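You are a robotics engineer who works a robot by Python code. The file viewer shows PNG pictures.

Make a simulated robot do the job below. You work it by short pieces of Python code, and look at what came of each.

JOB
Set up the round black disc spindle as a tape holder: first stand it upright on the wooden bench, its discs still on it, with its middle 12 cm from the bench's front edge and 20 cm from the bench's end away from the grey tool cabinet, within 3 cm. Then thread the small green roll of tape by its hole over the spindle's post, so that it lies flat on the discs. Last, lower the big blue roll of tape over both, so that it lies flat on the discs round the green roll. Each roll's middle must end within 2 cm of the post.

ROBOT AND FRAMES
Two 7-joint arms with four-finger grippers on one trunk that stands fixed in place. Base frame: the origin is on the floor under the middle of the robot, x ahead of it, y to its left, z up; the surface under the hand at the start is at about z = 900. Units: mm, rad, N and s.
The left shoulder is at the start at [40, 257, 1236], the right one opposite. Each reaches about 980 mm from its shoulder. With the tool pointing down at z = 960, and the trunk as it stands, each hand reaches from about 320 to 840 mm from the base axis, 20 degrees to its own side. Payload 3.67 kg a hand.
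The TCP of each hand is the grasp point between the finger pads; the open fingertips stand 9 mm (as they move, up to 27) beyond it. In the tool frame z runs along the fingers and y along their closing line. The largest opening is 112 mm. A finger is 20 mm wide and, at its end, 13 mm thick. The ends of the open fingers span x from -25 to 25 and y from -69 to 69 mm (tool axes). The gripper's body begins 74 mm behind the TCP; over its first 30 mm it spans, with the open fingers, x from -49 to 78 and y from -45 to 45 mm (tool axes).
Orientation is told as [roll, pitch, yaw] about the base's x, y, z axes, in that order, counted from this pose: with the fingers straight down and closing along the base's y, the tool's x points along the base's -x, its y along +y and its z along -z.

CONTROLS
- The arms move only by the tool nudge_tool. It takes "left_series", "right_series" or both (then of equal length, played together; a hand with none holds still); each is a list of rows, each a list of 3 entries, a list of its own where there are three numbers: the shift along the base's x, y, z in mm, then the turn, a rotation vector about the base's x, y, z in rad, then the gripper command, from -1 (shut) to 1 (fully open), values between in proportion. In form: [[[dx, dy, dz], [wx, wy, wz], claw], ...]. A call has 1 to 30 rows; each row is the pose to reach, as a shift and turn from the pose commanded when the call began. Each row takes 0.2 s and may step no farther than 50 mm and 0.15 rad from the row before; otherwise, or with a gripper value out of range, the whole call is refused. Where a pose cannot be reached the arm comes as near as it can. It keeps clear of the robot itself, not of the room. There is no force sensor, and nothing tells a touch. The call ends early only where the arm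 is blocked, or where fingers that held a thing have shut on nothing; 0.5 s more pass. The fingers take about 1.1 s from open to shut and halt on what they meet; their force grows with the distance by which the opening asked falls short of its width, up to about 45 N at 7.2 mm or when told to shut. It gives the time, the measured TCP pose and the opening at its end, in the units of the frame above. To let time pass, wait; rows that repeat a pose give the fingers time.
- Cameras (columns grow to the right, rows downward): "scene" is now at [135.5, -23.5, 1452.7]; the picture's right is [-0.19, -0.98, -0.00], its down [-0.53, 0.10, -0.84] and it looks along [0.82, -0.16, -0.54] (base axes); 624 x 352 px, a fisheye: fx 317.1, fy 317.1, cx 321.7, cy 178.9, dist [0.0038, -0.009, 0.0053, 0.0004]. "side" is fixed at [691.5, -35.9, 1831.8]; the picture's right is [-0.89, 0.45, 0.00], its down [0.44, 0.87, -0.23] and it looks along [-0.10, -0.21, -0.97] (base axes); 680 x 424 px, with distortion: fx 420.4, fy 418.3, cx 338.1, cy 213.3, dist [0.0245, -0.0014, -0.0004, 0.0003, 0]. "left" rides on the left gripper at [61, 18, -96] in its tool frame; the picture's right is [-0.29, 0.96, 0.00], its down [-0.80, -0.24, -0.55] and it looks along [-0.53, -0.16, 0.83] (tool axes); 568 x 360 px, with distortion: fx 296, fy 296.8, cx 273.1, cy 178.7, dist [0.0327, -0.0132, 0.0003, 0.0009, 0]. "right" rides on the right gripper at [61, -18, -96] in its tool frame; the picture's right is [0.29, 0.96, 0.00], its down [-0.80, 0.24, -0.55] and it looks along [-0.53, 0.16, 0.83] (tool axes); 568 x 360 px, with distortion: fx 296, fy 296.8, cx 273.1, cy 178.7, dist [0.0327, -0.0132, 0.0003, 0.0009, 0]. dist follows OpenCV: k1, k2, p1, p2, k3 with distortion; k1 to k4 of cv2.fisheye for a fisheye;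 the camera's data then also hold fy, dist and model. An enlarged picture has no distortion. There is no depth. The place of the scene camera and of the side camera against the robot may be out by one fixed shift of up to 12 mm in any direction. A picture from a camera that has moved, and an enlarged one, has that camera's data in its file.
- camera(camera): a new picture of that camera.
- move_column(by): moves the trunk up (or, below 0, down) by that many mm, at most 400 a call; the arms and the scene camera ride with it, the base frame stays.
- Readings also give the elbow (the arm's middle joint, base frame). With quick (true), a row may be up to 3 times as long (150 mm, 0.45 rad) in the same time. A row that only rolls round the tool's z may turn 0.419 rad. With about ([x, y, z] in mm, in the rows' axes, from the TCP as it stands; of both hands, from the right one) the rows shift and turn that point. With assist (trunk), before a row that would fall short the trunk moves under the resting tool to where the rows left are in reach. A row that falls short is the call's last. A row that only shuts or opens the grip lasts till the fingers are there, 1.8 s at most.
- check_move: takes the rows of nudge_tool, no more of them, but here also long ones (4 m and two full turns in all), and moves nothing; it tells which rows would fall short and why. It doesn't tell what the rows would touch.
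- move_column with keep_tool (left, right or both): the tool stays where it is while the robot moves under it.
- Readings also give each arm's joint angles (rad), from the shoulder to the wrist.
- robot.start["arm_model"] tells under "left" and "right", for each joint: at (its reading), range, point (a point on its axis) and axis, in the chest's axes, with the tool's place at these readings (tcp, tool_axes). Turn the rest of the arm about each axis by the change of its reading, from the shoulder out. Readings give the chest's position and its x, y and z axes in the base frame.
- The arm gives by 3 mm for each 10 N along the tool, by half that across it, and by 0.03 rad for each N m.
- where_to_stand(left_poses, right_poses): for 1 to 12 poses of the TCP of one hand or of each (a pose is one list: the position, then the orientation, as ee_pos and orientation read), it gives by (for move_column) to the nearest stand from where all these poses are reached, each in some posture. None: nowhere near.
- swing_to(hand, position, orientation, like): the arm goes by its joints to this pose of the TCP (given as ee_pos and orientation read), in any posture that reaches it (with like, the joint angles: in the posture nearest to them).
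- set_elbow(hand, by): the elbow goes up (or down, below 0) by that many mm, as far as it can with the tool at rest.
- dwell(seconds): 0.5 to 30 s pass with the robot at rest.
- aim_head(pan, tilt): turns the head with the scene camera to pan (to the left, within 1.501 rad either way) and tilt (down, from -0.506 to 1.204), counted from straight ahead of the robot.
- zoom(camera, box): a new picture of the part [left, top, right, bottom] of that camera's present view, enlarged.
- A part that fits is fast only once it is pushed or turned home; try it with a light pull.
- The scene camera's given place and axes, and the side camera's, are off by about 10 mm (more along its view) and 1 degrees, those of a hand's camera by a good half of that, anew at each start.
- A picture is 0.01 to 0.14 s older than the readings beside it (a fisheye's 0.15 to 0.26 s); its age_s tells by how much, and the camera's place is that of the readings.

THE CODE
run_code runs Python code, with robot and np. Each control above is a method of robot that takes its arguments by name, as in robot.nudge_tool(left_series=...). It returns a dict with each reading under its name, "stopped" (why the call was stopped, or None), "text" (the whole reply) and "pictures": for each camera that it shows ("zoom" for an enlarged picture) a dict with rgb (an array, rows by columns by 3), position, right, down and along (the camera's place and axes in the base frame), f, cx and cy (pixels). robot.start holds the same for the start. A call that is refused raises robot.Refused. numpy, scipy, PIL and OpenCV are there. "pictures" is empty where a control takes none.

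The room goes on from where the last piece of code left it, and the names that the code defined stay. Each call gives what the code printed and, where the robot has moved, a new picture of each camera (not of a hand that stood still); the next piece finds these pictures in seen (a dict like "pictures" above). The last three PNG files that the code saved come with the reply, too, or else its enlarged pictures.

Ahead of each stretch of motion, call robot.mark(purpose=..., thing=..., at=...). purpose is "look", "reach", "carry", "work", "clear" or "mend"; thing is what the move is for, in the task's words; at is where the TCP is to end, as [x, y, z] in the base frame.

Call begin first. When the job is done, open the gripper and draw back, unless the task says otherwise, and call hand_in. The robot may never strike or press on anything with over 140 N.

Request:
begin()

```text
The code runs in /workdir/runs/start0.
time_s: 0.0
left_ee_pos: [430.0, 6.1, 1218.0]
left_orientation: [0.0, -0.001, 0.001]
left_opening: 111.9
left_joint angles: [1.878, 0.473, -1.379, 1.859, -1.208, 1.799, -1.686]
left_elbow: [347.4, 389.8, 1339.4]
right_ee_pos: [426.0, -404.4, 1126.0]
right_orientation: [0.001, 0.001, 0.0]
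right_opening: 112.3
right_joint angles: [0.023, 1.819, 0.173, 2.129, 1.883, -1.599, 0.583]
right_elbow: [67.7, -595.7, 1329.6]
trunk travel left (down, up): [-357.0, 157.0]
chest position: [4.5, -1.9, 1234.7]
chest axes: [[1.0, -0.0002, -0.0038], [0.0002, 1.0, 0.0016], [0.0038, -0.0016, 1.0]]
head pan, tilt: [-0.19, 0.571]
at 0 s; pictures: scene, right, left, side
```

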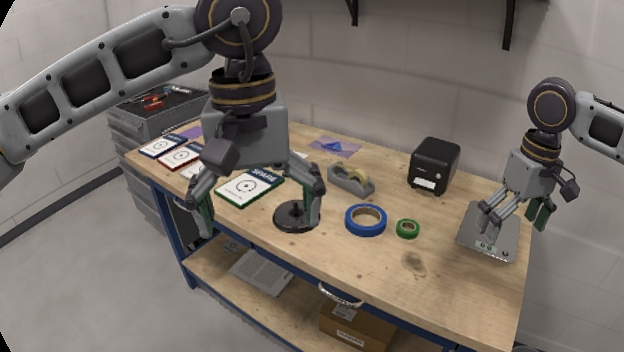

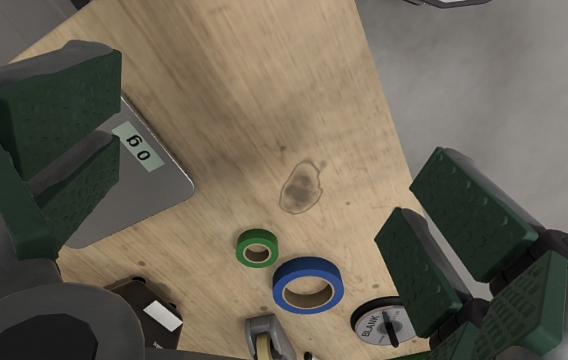

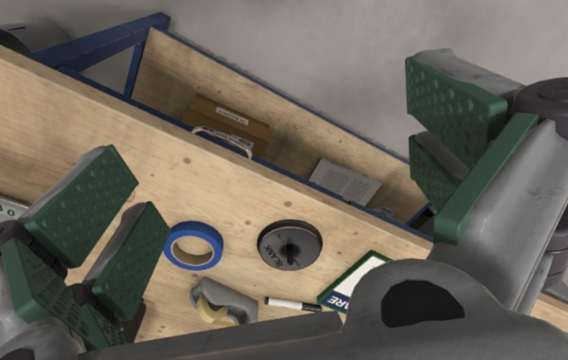

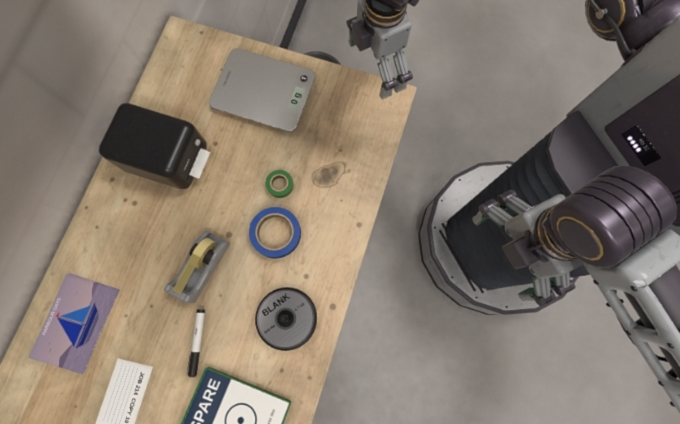

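```python
print(robot.start.keys())
for k,v in robot.start.items():
    if k not in('pictures',): print(k,v)
for k,p in robot.start['pictures'].items():
    print(k,{a:b for a,b in p.items() if a!='rgb'})
z=robot.zoom(camera='side',box=[230,150,360,370])
print({a:b for a,b in z['pictures']['zoom'].items() if a!='rgb'}, z['pictures']['zoom']['rgb'].shape)
z2=robot.zoom(camera='scene',box=[260,180,430,260])
```

```text
dict_keys(['stopped', 'text', 'time_s', 'left_ee_pos', 'left_orientation', 'left_opening', 'left_joint angles', 'left_elbow', 'right_ee_pos', 'right_orientation', 'right_opening', 'right_joint angles', 'right_elbow', 'trunk travel left (down, up)', 'chest position', 'chest axes', 'head pan, tilt', 'pictures', 'arm_model'])
stopped None
text time_s: 0.0
left_ee_pos: [430.0, 6.1, 1218.0]
left_orientation: [0.0, -0.001, 0.001]
left_opening: 111.9
left_joint angles: [1.878, 0.473, -1.379, 1.859, -1.208, 1.799, -1.686]
left_elbow: [347.4, 389.8, 1339.4]
right_ee_pos: [426.0, -404.4, 1126.0]
right_orientation: [0.001, 0.001, 0.0]
right_opening: 112.3
right_joint angles: [0.023, 1.819, 0.173, 2.129, 1.883, -1.599, 0.583]
right_elbow: [67.7, -595.7, 1329.6]
trunk travel left (down, up): [-357.0, 157.0]
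chest position: [4.5, -1.9, 1234.7]
chest axes: [[1.0, -0.0002, -0.0038], [0.0002, 1.0, 0.0016], [0.0038, -0.0016, 1.0]]
head pan, tilt: [-0.19, 0.571]
time_s 0.0
left_ee_pos [430.0, 6.1, 1218.0]
left_orientation [0.0, -0.001, 0.001]
left_opening 111.9
left_joint angles [1.878, 0.473, -1.379, 1.859, -1.208, 1.799, -1.686]
left_elbow [347.4, 389.8, 1339.4]
right_ee_pos [426.0, -404.4, 1126.0]
right_orientation [0.001, 0.001, 0.0]
right_opening 112.3
right_joint angles [0.023, 1.819, 0.173, 2.129, 1.883, -1.599, 0.583]
right_elbow [67.7, -595.7, 1329.6]
trunk travel left (down, up) [-357.0, 157.0]
chest position [4.5, -1.9, 1234.7]
chest axes [[1.0, -0.0002, -0.0038], [0.0002, 1.0, 0.0016], [0.0038, -0.0016, 1.0]]
head pan, tilt [-0.19, 0.571]
arm_model {'left': {'at': [1.87745, 0.47333, -1.37881, 1.85965, -1.20847, 1.79909, -1.68651], 'range': [[-1.15192, 2.96706], [-0.40143, 2.56563], [-2.56563, 2.56563], [0.03491, 2.51327], [-2.86234, 2.86234], [-2.00713, 2.00713], [-3.00197, 3.00197]], 'point': [[35.3, 183.0, 0.8], [35.3, 258.5, 0.6], [124.7, 306.6, 29.2], [345.1, 390.6, 106.3], [389.0, 273.1, 147.0], [419.2, 10.4, 209.3], [419.5, 10.3, 154.3]], 'axis': [[0.0, -1.0, 0.0016], [-0.3055, 0.0015, 0.9522], [-0.8475, -0.4563, -0.2712], [0.3827, -0.1713, -0.9078], [-0.1112, 0.967, -0.2293], [0.9933, 0.1158, 0.0064], [-0.0067, 0.0023, 1.0]], 'slides': [False, False, False, False, False, False, False], 'tcp': [420.7, 9.9, -12.2], 'tool_axes': [[-1.0, -0.0003, -0.0067], [-0.0003, 1.0, -0.0023], [0.0067, -0.0023, -1.0]]}, 'right': {'at': [0.02286, 1.81933, 0.17279, 2.12983, 1.88251, -1.59872, 0.58242], 'range': [[-1.15192, 2.96706], [-0.40143, 2.56563], [-2.56563, 2.56563], [0.03491, 2.51327], [-2.86234, 2.86234], [-2.00713, 2.00713], [-3.00197, 3.00197]], 'point': [[35.3, -179.1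, 1.3], [35.3, -254.6, 1.5], [34.6, -356.7, 27.5], [64.7, -593.7, 94.7], [188.1, -549.3, 108.9], [414.8, -399.9, 117.6], [415.2, -400.0, 62.6]], 'axis': [[0.0, -1.0, 0.0016], [-0.9996, 0.0, -0.0266], [-0.0066, -0.9689, 0.2474], [-0.1973, 0.2438, 0.9495], [0.8346, 0.5499, 0.0322], [0.5501, -0.8351, 0.0057], [0.0068, -0.0023, -1.0]], 'slides': [False, False, False, False, False, False, False], 'tcp': [416.3, -400.4, -103.9], 'tool_axes': [[-1.0, -0.0001, -0.0068], [-0.0001, 1.0, -0.0023], [0.0068, -0.0023, -1.0]]}}
scene {'position': array([ 135.5,  -23.5, 1452.7]), 'right': array([-1.893e-01, -9.819e-01, -8.000e-04]), 'down': array([-0.5342,  0.1037, -0.8389]), 'along': array([ 0.8239, -0.1583, -0.5442]), 'f': 317.1, 'cx': 321.7, 'cy': 178.9, 'fy': 317.1, 'dist': array([ 0.0038, -0.009 ,  0.0053,  0.0004]), 'model': 'fisheye', 'age_s': 0.187}
right {'position': array([ 364.3, -422.2, 1221.9]), 'right': array([-2.877e-01,  9.577e-01,  1.000e-04]), 'down': array([0.7981, 0.2397, 0.5529]), 'along': array([ 0.5295,  0.1591, -0.8333]), 'f': 296.0, 'cx': 273.1, 'cy': 178.7, 'fy': 296.8, 'dist': array([ 0.0327, -0.0132,  0.0003,  0.0009,  0.    ]), 'model': 'radial', 'age_s': 0.089}
left {'position': array([ 370.2,   23.2, 1315.4]), 'right': array([2.879e-01, 9.576e-01, 1.000e-04]), 'down': array([ 0.7978, -0.2399,  0.5532]), 'along': array([ 0.5298, -0.1592, -0.8331]), 'f': 296.0, 'cx': 273.1, 'cy': 178.7, 'fy': 296.8, 'dist': array([ 0.0327, -0.0132,  0.0003,  0.0009,  0.    ]), 'model': 'radial', 'age_s': 0.101}
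side {'position': array([ 691.5,  -35.9, 1831.8]), 'right': array([-0.8917,  0.4527,  0.    ]), 'down': array([ 0.4405,  0.8677, -0.2304]), 'along': array([-0.1043, -0.2054, -0.9731]), 'f': 420.4, 'cx': 338.1, 'cy': 213.3, 'fy': 418.3, 'dist': array([ 0.0245, -0.0014, -0.0004,  0.0003,  0.    ]), 'model': 'radial', 'age_s': 0.092}
{'position': array([ 691.5,  -35.9, 1831.8]), 'right': array([-0.8917,  0.4527,  0.    ]), 'down': array([ 0.4405,  0.8677, -0.2304]), 'along': array([-0.1043, -0.2054, -0.9731]), 'f': 806.8, 'cx': 422.5, 'cy': 121.9, 'age_s': 0.092} (423, 680, 3)
at 0 s; pictures: 002_zoom.png, 003_zoom.png
```

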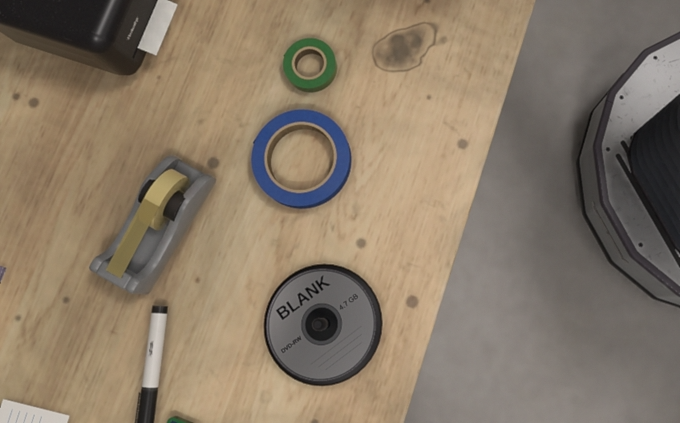

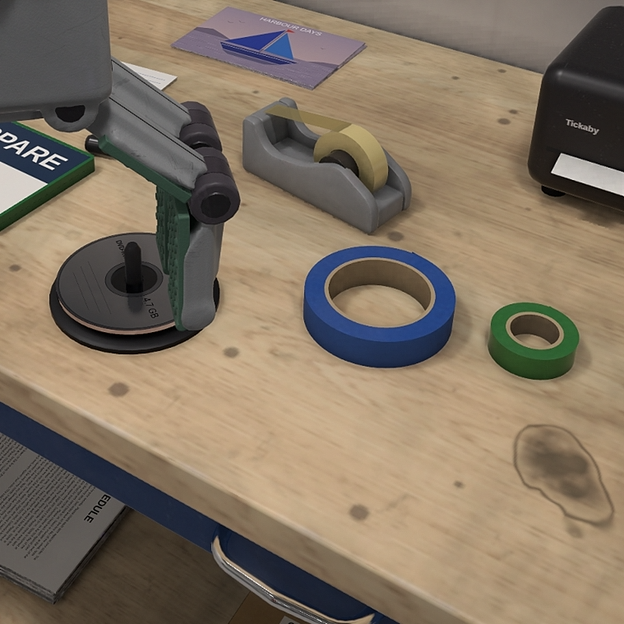

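```python
import cv2
from PIL import Image
def ray(p,u,v):
    fx=p['f']; fy=p.get('fy',fx)
    K=np.array([[fx,0,p['cx']],[0,fy,p['cy']],[0,0,1.]])
    pt=np.array([[[u,v]]],float)
    if 'dist' in p and p.get('model')=='fisheye':
        n=cv2.fisheye.undistortPoints(pt,K,np.array(p['dist'],float))[0,0]
    elif 'dist' in p:
        n=cv2.undistortPoints(pt,K,np.array(p['dist'],float))[0,0]
    else: n=np.array([(u-p['cx'])/fx,(v-p['cy'])/fy])
    d=n[0]*np.array(p['right'])+n[1]*np.array(p['down'])+np.array(p['along'])
    return np.array(p['position'],float),d/np.linalg.norm(d)
def onz(p,u,v,z):
    o,d=ray(p,u,v); return o+d*(z-o[2])/d[2]
def proj(p,X):
    X=np.atleast_2d(np.array(X,float))-np.array(p['position'])
    c=np.stack([X@np.array(p['right']),X@np.array(p['down']),X@np.array(p['along'])],1)
    fx=p['f']; fy=p.get('fy',fx)
    K=np.array([[fx,0,p['cx']],[0,fy,p['cy']],[0,0,1.]])
    if 'dist' in p and p.get('model')=='fisheye':
        return cv2.fisheye.projectPoints(c[:,None,:].copy(),np.zeros(3),np.zeros(3),K,np.array(p['dist'],float))[0][:,0]
    return cv2.projectPoints(c[:,None,:].copy(),np.zeros(3),np.zeros(3),K,np.array(p.get('dist',np.zeros(5)),float))[0][:,0]
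def tri(rays):
    A=np.zeros((3,3));b=np.zeros(3)
    for o,d in rays:
        M=np.eye(3)-np.outer(d,d);A+=M;b+=M@o
    X=np.linalg.solve(A,b)
    return X,[np.linalg.norm(np.cross(X-o,d)) for o,d in rays]
def Z(cam,box):
    return robot.zoom(camera=cam,box=box)['pictures']['zoom']
S0=robot.start['pictures']
zs1=z['pictures']['zoom']; zc1=z2['pictures']['zoom']
zl_sp=Z('left',[245,205,335,285])
zr_sp=Z('right',[340,280,430,360])
zc_sp=Z('scene',[266,186,326,246])
for q in (zl_sp,zr_sp,zc_sp): print(q['rgb'].shape,q['f'],q['cx'],q['cy'])
```

```text
(357, 568, 3) 1332.8 208.1 -117.8
(357, 568, 3) 1342.5 -217.1 -452.8
(624, 624, 3) 2327.8 505.3 33.1
at 0 s; pictures: 004_zoom.png, 005_zoom.png, 006_zoom.png
```

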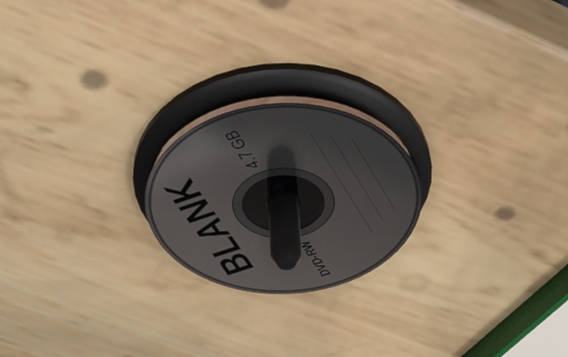

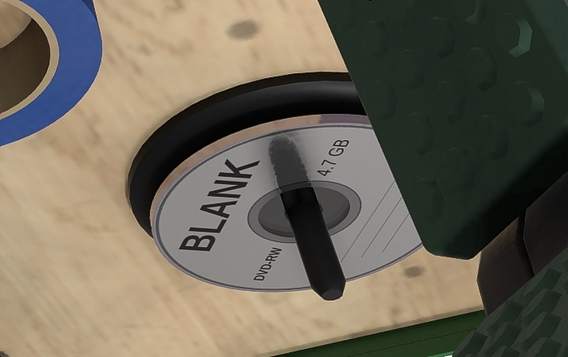

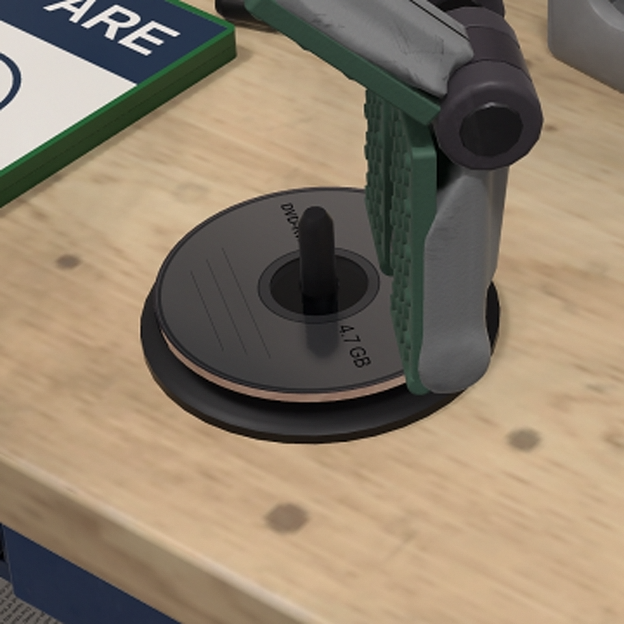

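```python
def ortho(p,z,x0=250,x1=950,y0=-750,y1=150,s=1.0):
    xs=np.arange(x1,x0,-s); ys=np.arange(y1,y0,-s)
    Y,X=np.meshgrid(ys,xs)
    P=np.stack([X.ravel(),Y.ravel(),np.full(X.size,z)],1)
    uv=proj(p,P).astype(np.float32)
    m=((P-p['position'])@p['along'])>0
    uv[~m]=-10
    return cv2.remap(np.ascontiguousarray(p['rgb']),uv[:,0].reshape(X.shape),uv[:,1].reshape(X.shape),cv2.INTER_CUBIC)
im=[ortho(S0[c],900) for c in('side','scene','right','left')]
Image.fromarray(np.vstack([np.hstack(im[:2]),np.hstack(im[2:])])).save('o.png')
for name,rs in {'k1':[ray(zs1,361,243),ray(zc1,231,352),ray(zl_sp,93,78),ray(zr_sp,243,30)],'k2':[ray(zs1,412,301),ray(zc1,118,389),ray(zl_sp,275,0)],
 'posttop':[ray(zs1,320,324),ray(zl_sp,286,263),ray(zr_sp,332,294),ray(zc_sp,316,211)],
 'disc c':[ray(zs1,322,324),ray(zl_sp,283,202),ray(zr_sp,304,207),ray(zc_sp,319,285)]}.items():
    print(name,tri(rs), tri(rs[-2:]))
```

```text
k1 (array([ 718.80049455, -136.48521148,  901.41769315]), [np.float64(0.6952472257962748), np.float64(5.250664370752273), np.float64(7.404376811077807), np.float64(5.409766567905413)]) (array([ 721.72353025, -132.57789352,  898.95823353]), [np.float64(5.421191637289211), np.float64(5.421191637289188)])
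k2 (array([696.74781599, -52.4425201 , 899.48866209]), [np.float64(0.7636522811546679), np.float64(4.955422776564348), np.float64(5.382193828328529)]) (array([717.19654847, -54.86944944, 876.96217144]), [np.float64(4.579886207371022), np.float64(4.579886207370957)])
posttop (array([793.64771902, -75.76423341, 952.08600605]), [np.float64(1.0288007610596097), np.float64(7.074931257932127), np.float64(5.246019140490777), np.float64(5.85104040063779)]) (array([788.68778364, -81.39453519, 958.27586189]), [np.float64(2.5303547133292583), np.float64(2.530354713329295)])
disc c (array([794.90825027, -75.51308547, 917.75003475]), [np.float64(0.48995186487438086), np.float64(6.828223758209196), np.float64(4.655633388701285), np.float64(5.792637181047658)]) (array([788.77204668, -80.89249856, 924.81199554]), [np.float64(2.361937569367714), np.float64(2.361937569367685)])
at 0 s; pictures: o.png
```

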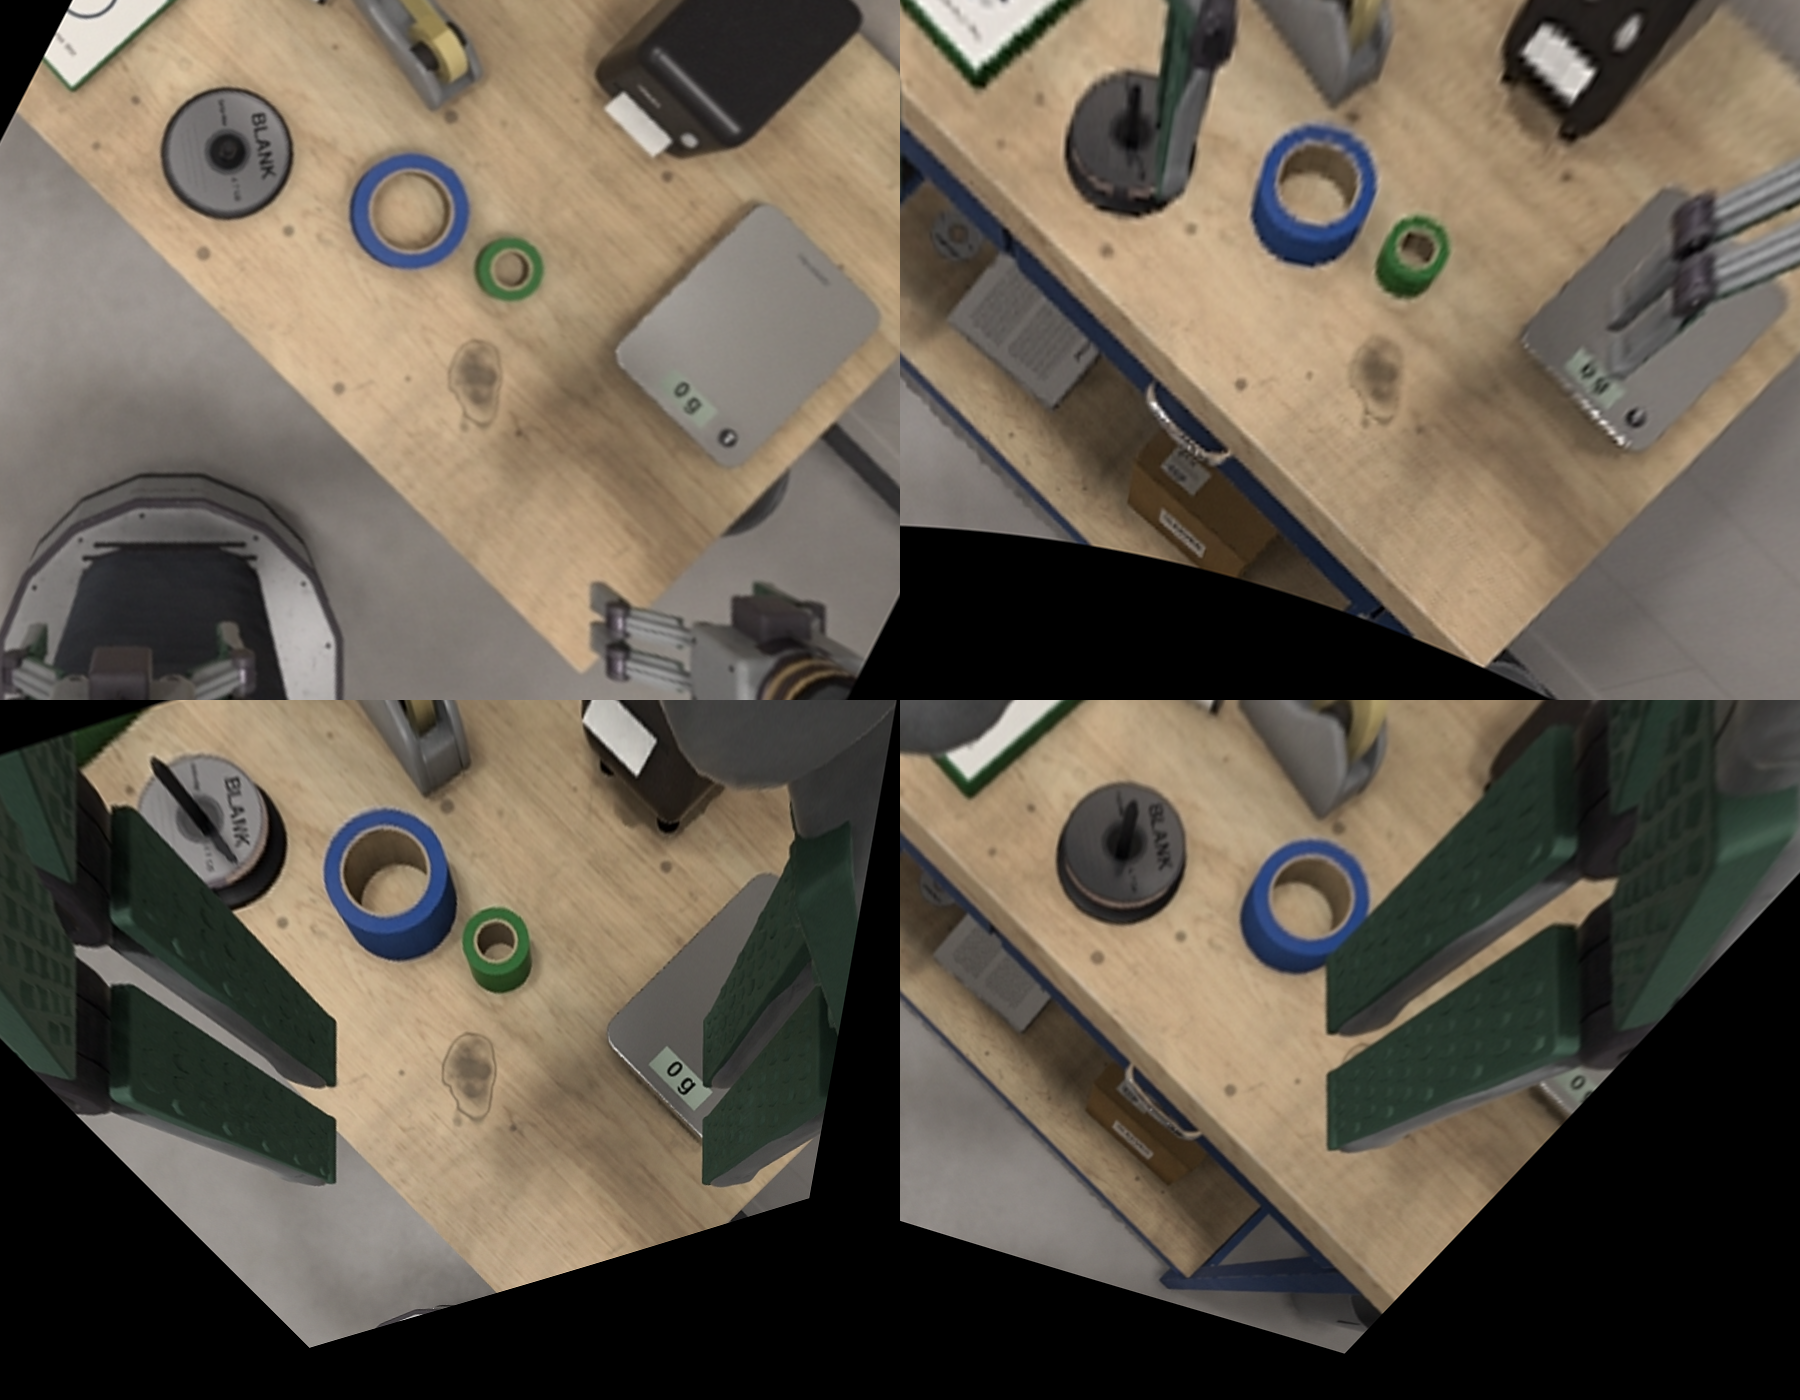

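```python
zr_b=Z('right',[262,248,352,322])
zr_g=Z('right',[228,218,288,278])
zs_b=Z('side',[240,197,311,268])
zs_g=Z('side',[244,147,315,218])
zs_sp=Z('side',[250,283,321,354])
zc_b=Z('scene',[338,192,394,248])
zc_g=Z('scene',[380,200,436,256])
zl_b=Z('left',[160,214,226,278])
def up(p,s=2): return cv2.resize(p['rgb'],None,fx=s,fy=s,interpolation=cv2.INTER_CUBIC)
Image.fromarray(np.vstack([up(zr_b),up(zr_g)])).save('a.png')
Image.fromarray(np.vstack([zs_b['rgb'],zs_g['rgb'],zs_sp['rgb']])).save('b.png')
Image.fromarray(np.hstack([zc_b['rgb'],zc_g['rgb']])).save('c.png')
```

```text
at 0 s; pictures: a.png, b.png, c.png
```

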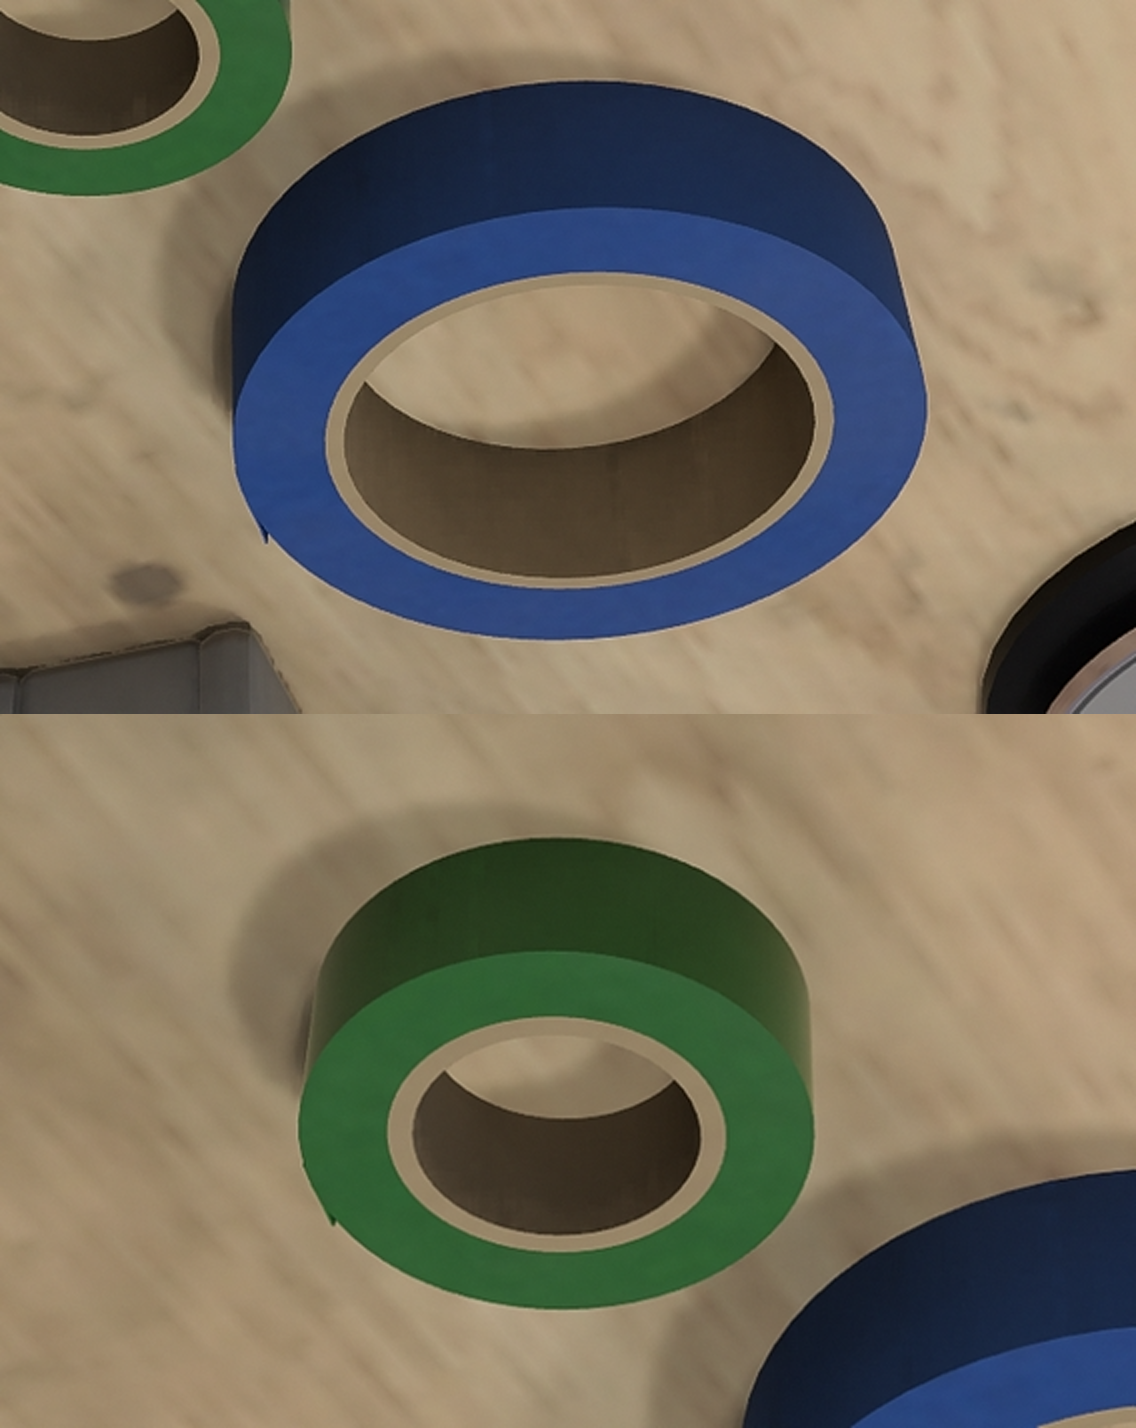

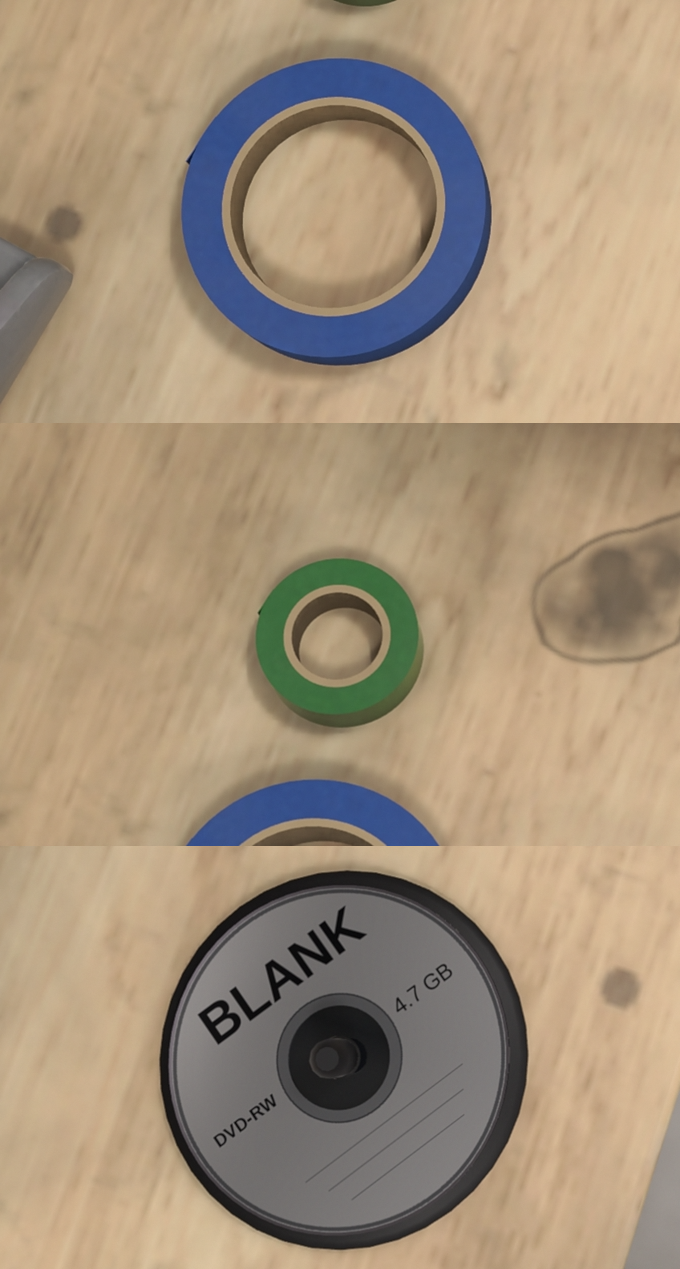

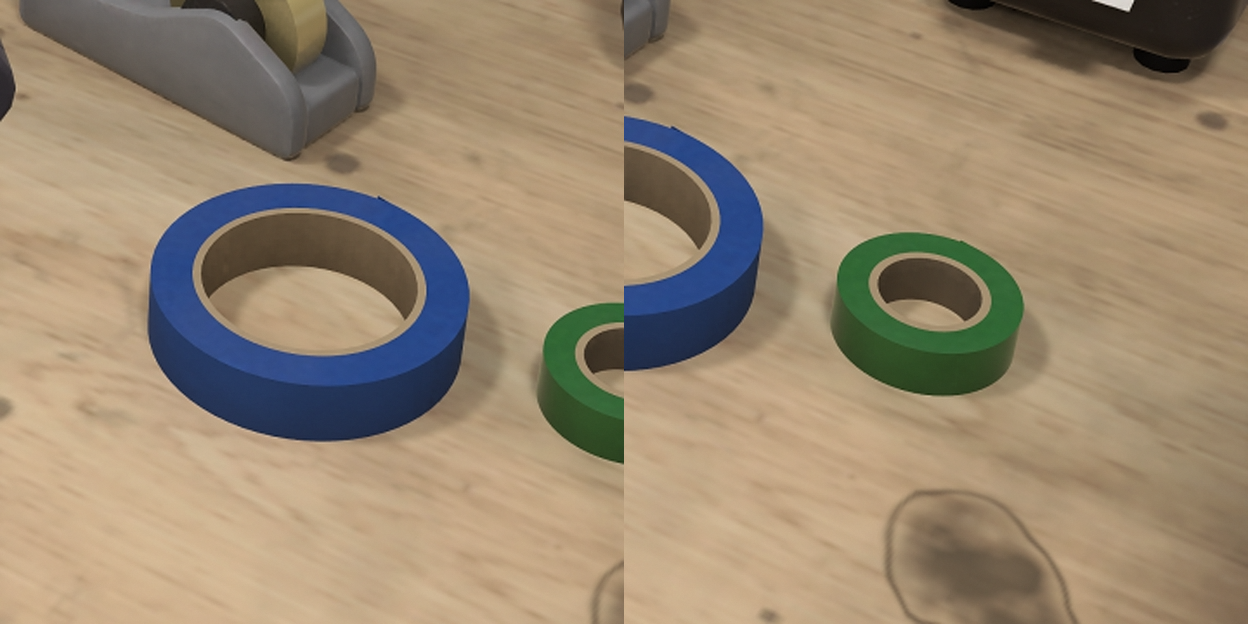

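```python
from scipy.spatial.transform import Rotation as Rot
from scipy.optimize import least_squares
def patch(p,c,half=35,s=0.5):
    g=np.arange(half,-half,-s)
    Y,X=np.meshgrid(c[1]+g,c[0]+g)
    P=np.stack([X.ravel(),Y.ravel(),np.full(X.size,c[2])],1)
    uv=proj(p,P).astype(np.float32)
    return cv2.remap(np.ascontiguousarray(p['rgb']),uv[:,0].reshape(X.shape),uv[:,1].reshape(X.shape),cv2.INTER_CUBIC)
def zoom_at(cam,full,X,h=30):
    u,v=proj(full,X)[0]; H,W=full['rgb'].shape[:2]
    if not(0<u<W and 0<v<H): return None
    l=int(np.clip(u-h,0,W-2*h)); t=int(np.clip(v-h,0,H-2*h))
    return Z(cam,[l,t,l+2*h,t+2*h])
knots=[(719,-138),(697,-53),(562,-189),(571,-258),(833,-301),(773,-517),(804,54),(850,15),(517,-369),(525,-316)]
KZ={}
rows=[]
for c in('side','scene','right','left'):
    r=[]
    for i,k in enumerate(knots):
        q=zoom_at(c,S0[c],[*k,900]); KZ[c,i]=q
        r.append(patch(q,[*k,900],half=22,s=0.25) if q else np.zeros((176,176,3),np.uint8))
    rows.append(np.hstack(r))
Image.fromarray(np.vstack(rows)).save('a.png')
```

```text
at 0 s; pictures: a.png
```

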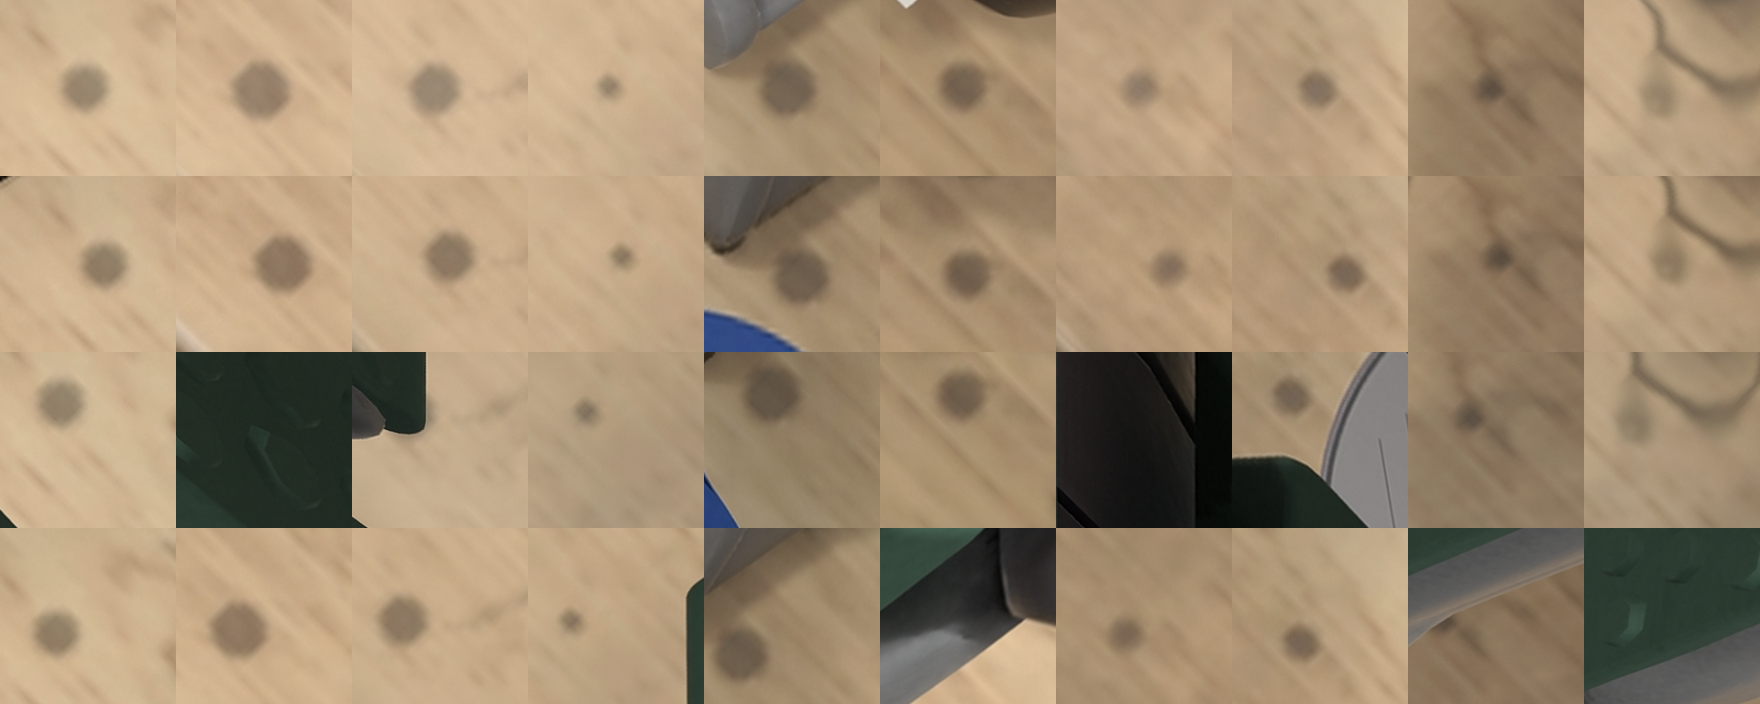

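```python
pix={'side':[(84,87),(260,90),(435,89),(609,87),(787,89),(962,87),(1139,89),(1317,89),(1490,89),(1659,97)],
'scene':[(104,265),(283,264),(450,257),(622,257),(801,276),(966,275),(1168,269),(1345,273),(1498,258),(1669,263)],
'right':[(60,402),None,None,(586,412),(772,393),(961,395),None,(1291,396),(1468,416),(1634,423)],
'left':[(56,633),(239,630),(402,620),(571,621),(741,654),None,(1125,635),(1300,643),None,None]}
big=np.vstack(rows); G=cv2.cvtColor(big,cv2.COLOR_RGB2GRAY).astype(np.float32)
obs=[]
for ci,c in enumerate(('side','scene','right','left')):
    for i,k in enumerate(knots):
        if pix[c][i] is None: continue
        u0,v0=pix['side'][i]; u,v=pix[c][i]
        T=G[v0-30:v0+31,u0-30:u0+31]; W=G[v-34:v+35,u-34:u+35]
        m=cv2.matchTemplate(W,T,cv2.TM_CCOEFF_NORMED); dy,dx=np.unravel_index(m.argmax(),m.shape)
        u+=dx-4; v+=dy-4
        X=[k[0]+22-(v-176*ci)*.25,k[1]+22-(u-176*i)*.25,900]
        obs.append((c,KZ[c,i],i,proj(KZ[c,i],X)[0]))
CAL={c:np.zeros(6) for c in S0}
def cor(p,c,cal=None):
    e=(cal or CAL)[c]; q=dict(p)
    R=np.stack([p['right'],p['down'],p['along']],1)
    q['position']=np.array(p['position'])+R@e[:3]
    R2=R@Rot.from_rotvec(e[3:]).as_matrix()
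    q['right'],q['down'],q['along']=R2.T
    return q
cams=['side','scene','right','left']
sig={'side':[8,8,12,.012,.012,.012],'scene':[8,8,12,.012,.012,.012],'right':[3,3,5,.006,.006,.006],'left':[3,3,5,.006,.006,.006]}
def res(x):
    cal={c:x[6*i:6*i+6] for i,c in enumerate(cams)}; zt=x[24]; P=x[25:].reshape(-1,2)
    r=[cal[c]/sig[c] for c in cams]
    for c,p,i,uv in obs:
        r.append((proj(cor(p,c,cal),[*P[i],zt])[0]-uv)/p['f']/0.0005)
    return np.concatenate(r)
x0=np.r_[np.zeros(24),900,np.ravel(knots)]
s=least_squares(res,x0,x_scale='jac'); np.set_printoptions(precision=4,suppress=True,linewidth=150)
print(s.cost,s.x[:24].reshape(4,6),s.x[24],s.x[25:].reshape(-1,2)); print(np.sqrt(np.diag(np.linalg.inv(s.jac.T@s.jac)))[:27])
CAL={c:s.x[6*i:6*i+6] for i,c in enumerate(cams)}; ZT=s.x[24]; KN=s.x[25:].reshape(-1,2)
zf1=Z('right',[360,135,480,255]); zf2=Z('right',[50,30,170,190])
Image.fromarray(np.vstack([up(zf1),up(zf2)])).save('a.png')
```

```text
6.101123900914843 [[ 1.0541  0.4231  5.6535 -0.0025 -0.0008  0.0043]
 [-5.2051  1.9494 -2.9097  0.0072 -0.0019  0.0012]
 [-0.373  -0.4247  3.2953  0.0015  0.0071  0.0017]
 [-0.5559  1.0025 -3.857  -0.0112 -0.0048 -0.0011]] 905.2253991444067 [[ 719.5659 -134.9929]
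 [ 697.5245  -50.7707]
 [ 563.938  -184.3341]
 [ 572.8977 -252.0971]
 [ 831.1033 -296.1396]
 [ 771.4738 -509.044 ]
 [ 804.0948   54.9521]
 [ 849.2882   15.5673]
 [ 518.6952 -361.6533]
 [ 525.2256 -307.3502]]
[4.9989 4.826  6.0472 0.005  0.0049 0.0037 2.8502 2.7425 4.1503 0.0022 0.0036 0.0023 2.7689 2.3663 3.324  0.0024 0.0024 0.0031 2.6137 2.2258 3.3229
 0.0024 0.0032 0.003  4.1795 3.9066 2.5565]
at 0 s; pictures: a.png
```

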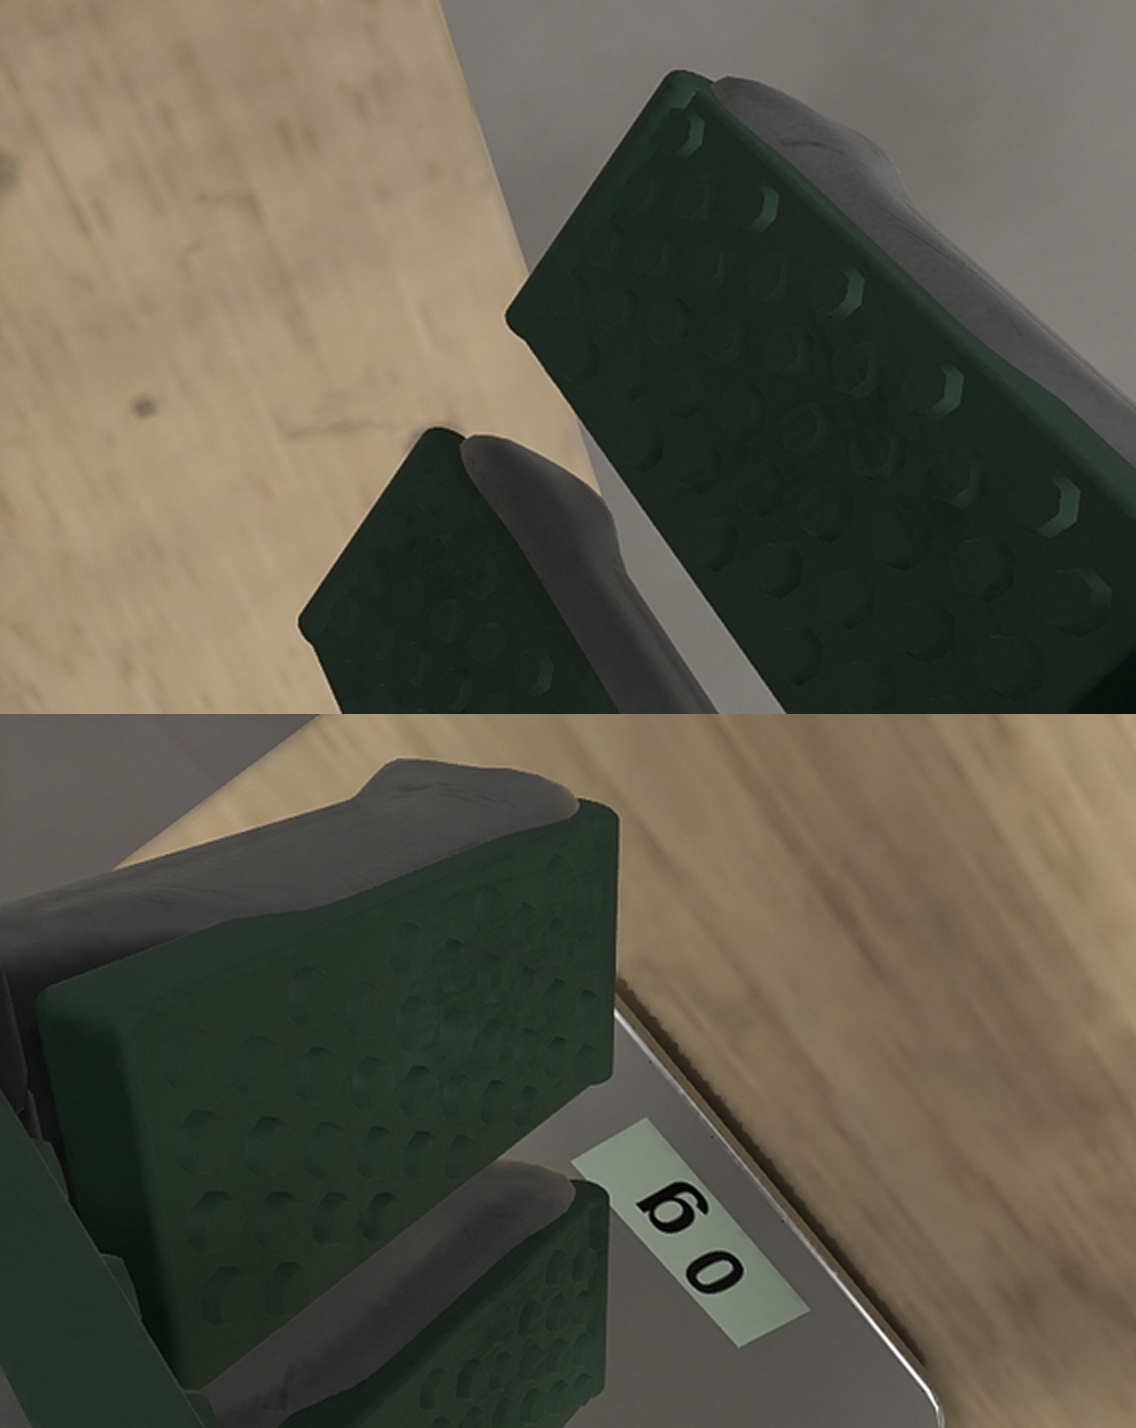

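```python
R0=np.diag([-1.,1,-1])
def Rtool(o): return Rot.from_euler('xyz',o).as_matrix()@R0
tcp0=np.array(robot.start['right_ee_pos']); Rt0=Rtool(robot.start['right_orientation'])
fo=[(zf1,(674,68),25,1),(zf1,(504,319),5,1),(zf1,(430,425),-5,1),(zf1,(297,624),-25,1),(zf2,(619,96),25,-1),(zf2,(613,368),5,-1),(zf2,(609,471),-5,-1),(zf2,(605,682),-25,-1)]
for p,uv,x,sy in fo:
    for q in (p,cor(p,'right')):
        X=onz(q,uv[0]/2-.25,uv[1]/2-.25,tcp0[2]-9); print(x,sy,Rt0.T@(X-tcp0),end='   ')
    print()
def circ(pts):
    P=np.array(pts)[:,:2]; A=np.c_[2*P,np.ones(len(P))]; b=(P**2).sum(1); s=np.linalg.lstsq(A,b,rcond=None)[0]
    r=np.sqrt(s[2]+s[0]**2+s[1]**2); return s[:2],r,np.abs(np.linalg.norm(P-s[:2],axis=1)-r).max()
def fitcirc(sets,x0,zfix=None):
    def f(x):
        z=x[3] if zfix is None else zfix
        return [np.linalg.norm(onz(cor(p,c),u,v,z)[:2]-x[:2])-x[2] for c,p,pts in sets for u,v in pts]
    s=least_squares(f,x0); return s.x,np.abs(s.fun).max()
h=lambda L,oy=0:[(u/2-.25,(v-oy)/2-.25) for u,v in L]
o=lambda L,ox=0,oy=0:[(u-ox,v-oy) for u,v in L]
SETS={'blue top out':[('right',zr_b,h([(234,440),(927,400),(610,207),(555,639)])),('side',zs_b,[(181,210),(338,58),(486,207),(330,357)]),('scene',zc_b,[(151,268),(295,183),(470,297),(322,385)])],
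'blue top in':[('right',zr_b,h([(344,441),(815,420),(595,285),(565,577)])),('side',zs_b,[(231,209),(336,105),(437,205),(332,308)]),('scene',zc_b,[(201,272),(300,213),(418,290),(320,350)])],
'green top out':[('right',zr_g,h([(299,1128),(815,1130),(553,951),(560,1309)],714)),('side',zs_g,o([(256,637),(340,558),(419,634),(336,713)],0,423)),('scene',zc_g,o([(837,280),(912,232),(1024,304),(945,353)],624))],
'green top in':[('right',zr_g,h([(413,1133),(701,1136),(553,1034),(560,1235)],714)),('side',zs_g,o([(292,637),(339,592),(383,634),(336,679)],0,423)),('scene',zc_g,o([(877,285),(921,258),(982,299),(939,326)],624))],
'disc top':[('left',zl_sp,[(145,203),(284,103),(420,197),(280,293)]),('right',zr_sp,[(152,222),(315,125),(272,292)]),('side',zs_sp,o([(167,1060),(340,885),(511,1058),(340,1236)],0,846)),('scene',zc_sp,[(155,295),(320,187),(320,393)])],
}
def allfit():
    for k,v in SETS.items(): print(k,fitcirc(v,[750,-250,50,925] if 'blue' in k else [680,-355,25,925] if 'green' in k else [795,-75,60,925]))
allfit()
```

```text
25 1 [28.2706 59.6583  9.0879]   25 1 [28.1328 58.4923  9.0866]   
5 1 [ 7.0061 59.6459  9.0667]   5 1 [ 7.4368 58.481   9.0659]   
-5 1 [-3.2981 59.4803  9.0562]   -5 1 [-2.5814 58.3194  9.0557]   
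-25 1 [-25.0534  59.5938   9.0345]   -25 1 [-23.7117  58.4313   9.0347]   
25 -1 [ 28.648  -59.8897   8.9688]   25 -1 [ 28.4263 -57.7821   8.9707]   
5 -1 [  6.8064 -59.9616   8.9469]   5 -1 [  7.3165 -57.7692   8.9496]   
-5 -1 [ -2.9111 -60.1355   8.937 ]   -5 -1 [ -2.0657 -57.9005   8.94  ]   
-25 -1 [-25.8316 -60.1665   8.914 ]   -25 -1 [-24.1724 -57.8442   8.918 ]   
blue top out (array([ 737.028 , -250.4969,   55.5339,  930.0087]), np.float64(0.2990505638233003))
blue top in (array([ 736.9569, -250.4138,   37.6873,  929.9712]), np.float64(0.24392224421040254))
green top out (array([ 680.4181, -348.5261,   30.7133,  924.2703]), np.float64(0.18843228801311795))
green top in (array([ 680.5187, -348.4637,   17.2257,  923.974 ]), np.float64(0.1571697555036522))
disc top (array([795.7515, -74.4664,  59.3346, 922.7662]), np.float64(0.9793869769912078))
at 0 s; pictures: none, as the robot has not moved
```

```python
def edge_pts(cam,full,X,nrm):
    q=cor(zoom_at(cam,cor(full,cam),[*X,ZT]),cam)
    t=np.arange(-25,25,.25); nrm=np.array(nrm); tg=np.array([-nrm[1],nrm[0]]); out=[]
    for a in(-10,0,10):
        P=np.c_[np.array(X)+a*tg+t[:,None]*nrm,np.full(len(t),ZT)]
        uv=proj(q,P).astype(np.float32)
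        c=cv2.remap(q['rgb'],uv[None,:,0],uv[None,:,1],cv2.INTER_LINEAR)[0].astype(float)
        sat=(c[:,0]-c[:,2])/(c[:,0]+1); i=np.argmax(sat<0.17); out.append(P[i,:2])
    return out
C0=np.array([282,-424.]); uf=np.array([.698,.716]); ue=np.array([.716,-.698])
F=np.array(sum([edge_pts('side',S0['side'],C0+a*uf,-ue) for a in(50,150,250,400,550,700)],[]))
E=np.array(sum([edge_pts('side',S0['side'],C0+a*ue,-uf) for a in(140,180,400,480,560)],[]))
def line(P):
    m=P.mean(0); d=np.linalg.svd(P-m)[2][0]; d*=np.sign(d[0]); return m,d,np.abs((P-m)@[-d[1],d[0]]).max()
mf,df,e1=line(F); me,de,e2=line(E); print(df,e1,de,e2,df@de)
t=np.linalg.solve(np.c_[df,-de],me-mf); CORNER=mf+t[0]*df; TARGET=CORNER+200*df+120*de; print(CORNER,TARGET)
print('post top',tri([ray(cor(zs_sp,'side'),327,1058-846),ray(cor(zl_sp,'left'),286,262),ray(cor(zr_sp,'right'),332,294),ray(cor(zc_sp,'scene'),316,213)]))
print('base',fitcirc([('side',zs_sp,o([(160,1062),(344,870),(528,1060),(344,1249)],0,846))],[795,-75,65],zfix=ZT+3))
a,b=[onz(cor(zr_sp,'right'),*uv,940) for uv in((298,243),(330,232))]; print('post d',np.linalg.norm(a-b))
for pit in(0,-.17,-.3,-.35):
    print(pit,robot.check_move(right_series=[[list(np.array([805,-75,955])-tcp0),[0,pit,0],0]])['text'])
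Image.fromarray(np.vstack([up(zr_sp),up(zl_sp)])).save('a.png')
```

```text
[0.7091 0.7051] 0.2609185618328414 [ 0.7055 -0.7087] 0.3329617405338487 0.0004942928044520367
[ 279.9062 -422.0104] [ 506.3789 -366.0298]
post top (array([795.6503, -74.5904, 954.5103]), [np.float64(0.13288627943153564), np.float64(0.3020778098233186), np.float64(0.1770609945357931), np.float64(0.3802314655424999)])
base (array([795.7269, -74.3805,  65.4766]), np.float64(0.02404774844657709))
post d 12.905846012759541
0 right hand would fall short: row 1 (row 1: joint 1, 2 at its end (1 is at the shoulder); short by 212.0 mm and 0.0 rad; no clear posture reaches the last pose from here; it does with the tool turned by [0.367, -0.367, 0.0] rad about the base axes; with assist the robot looks for a place from which the rows are in reach)
-0.17 right hand would fall short: row 1 (row 1: joint 1, 2 at its end (1 is at the shoulder); short by 194.0 mm and 0.07 rad; another posture of the arm reaches the last pose; with assist the robot looks for a place from which the rows are in reach)
-0.3 right hand would fall short: row 1 (row 1: joint 1, 2 at its end (1 is at the shoulder); short by 179.0 mm and 0.105 rad; another posture of the arm reaches the last pose; with assist the robot looks for a place from which the rows are in reach)
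-0.35 right hand would fall short: row 1 (row 1: joint 1, 2 at its end (1 is at the shoulder); short by 174.0 mm and 0.105 rad; another posture of the arm reaches the last pose; with assist the robot looks for a place from which the rows are in reach)
at 0 s; pictures: scene, side, a.png
```

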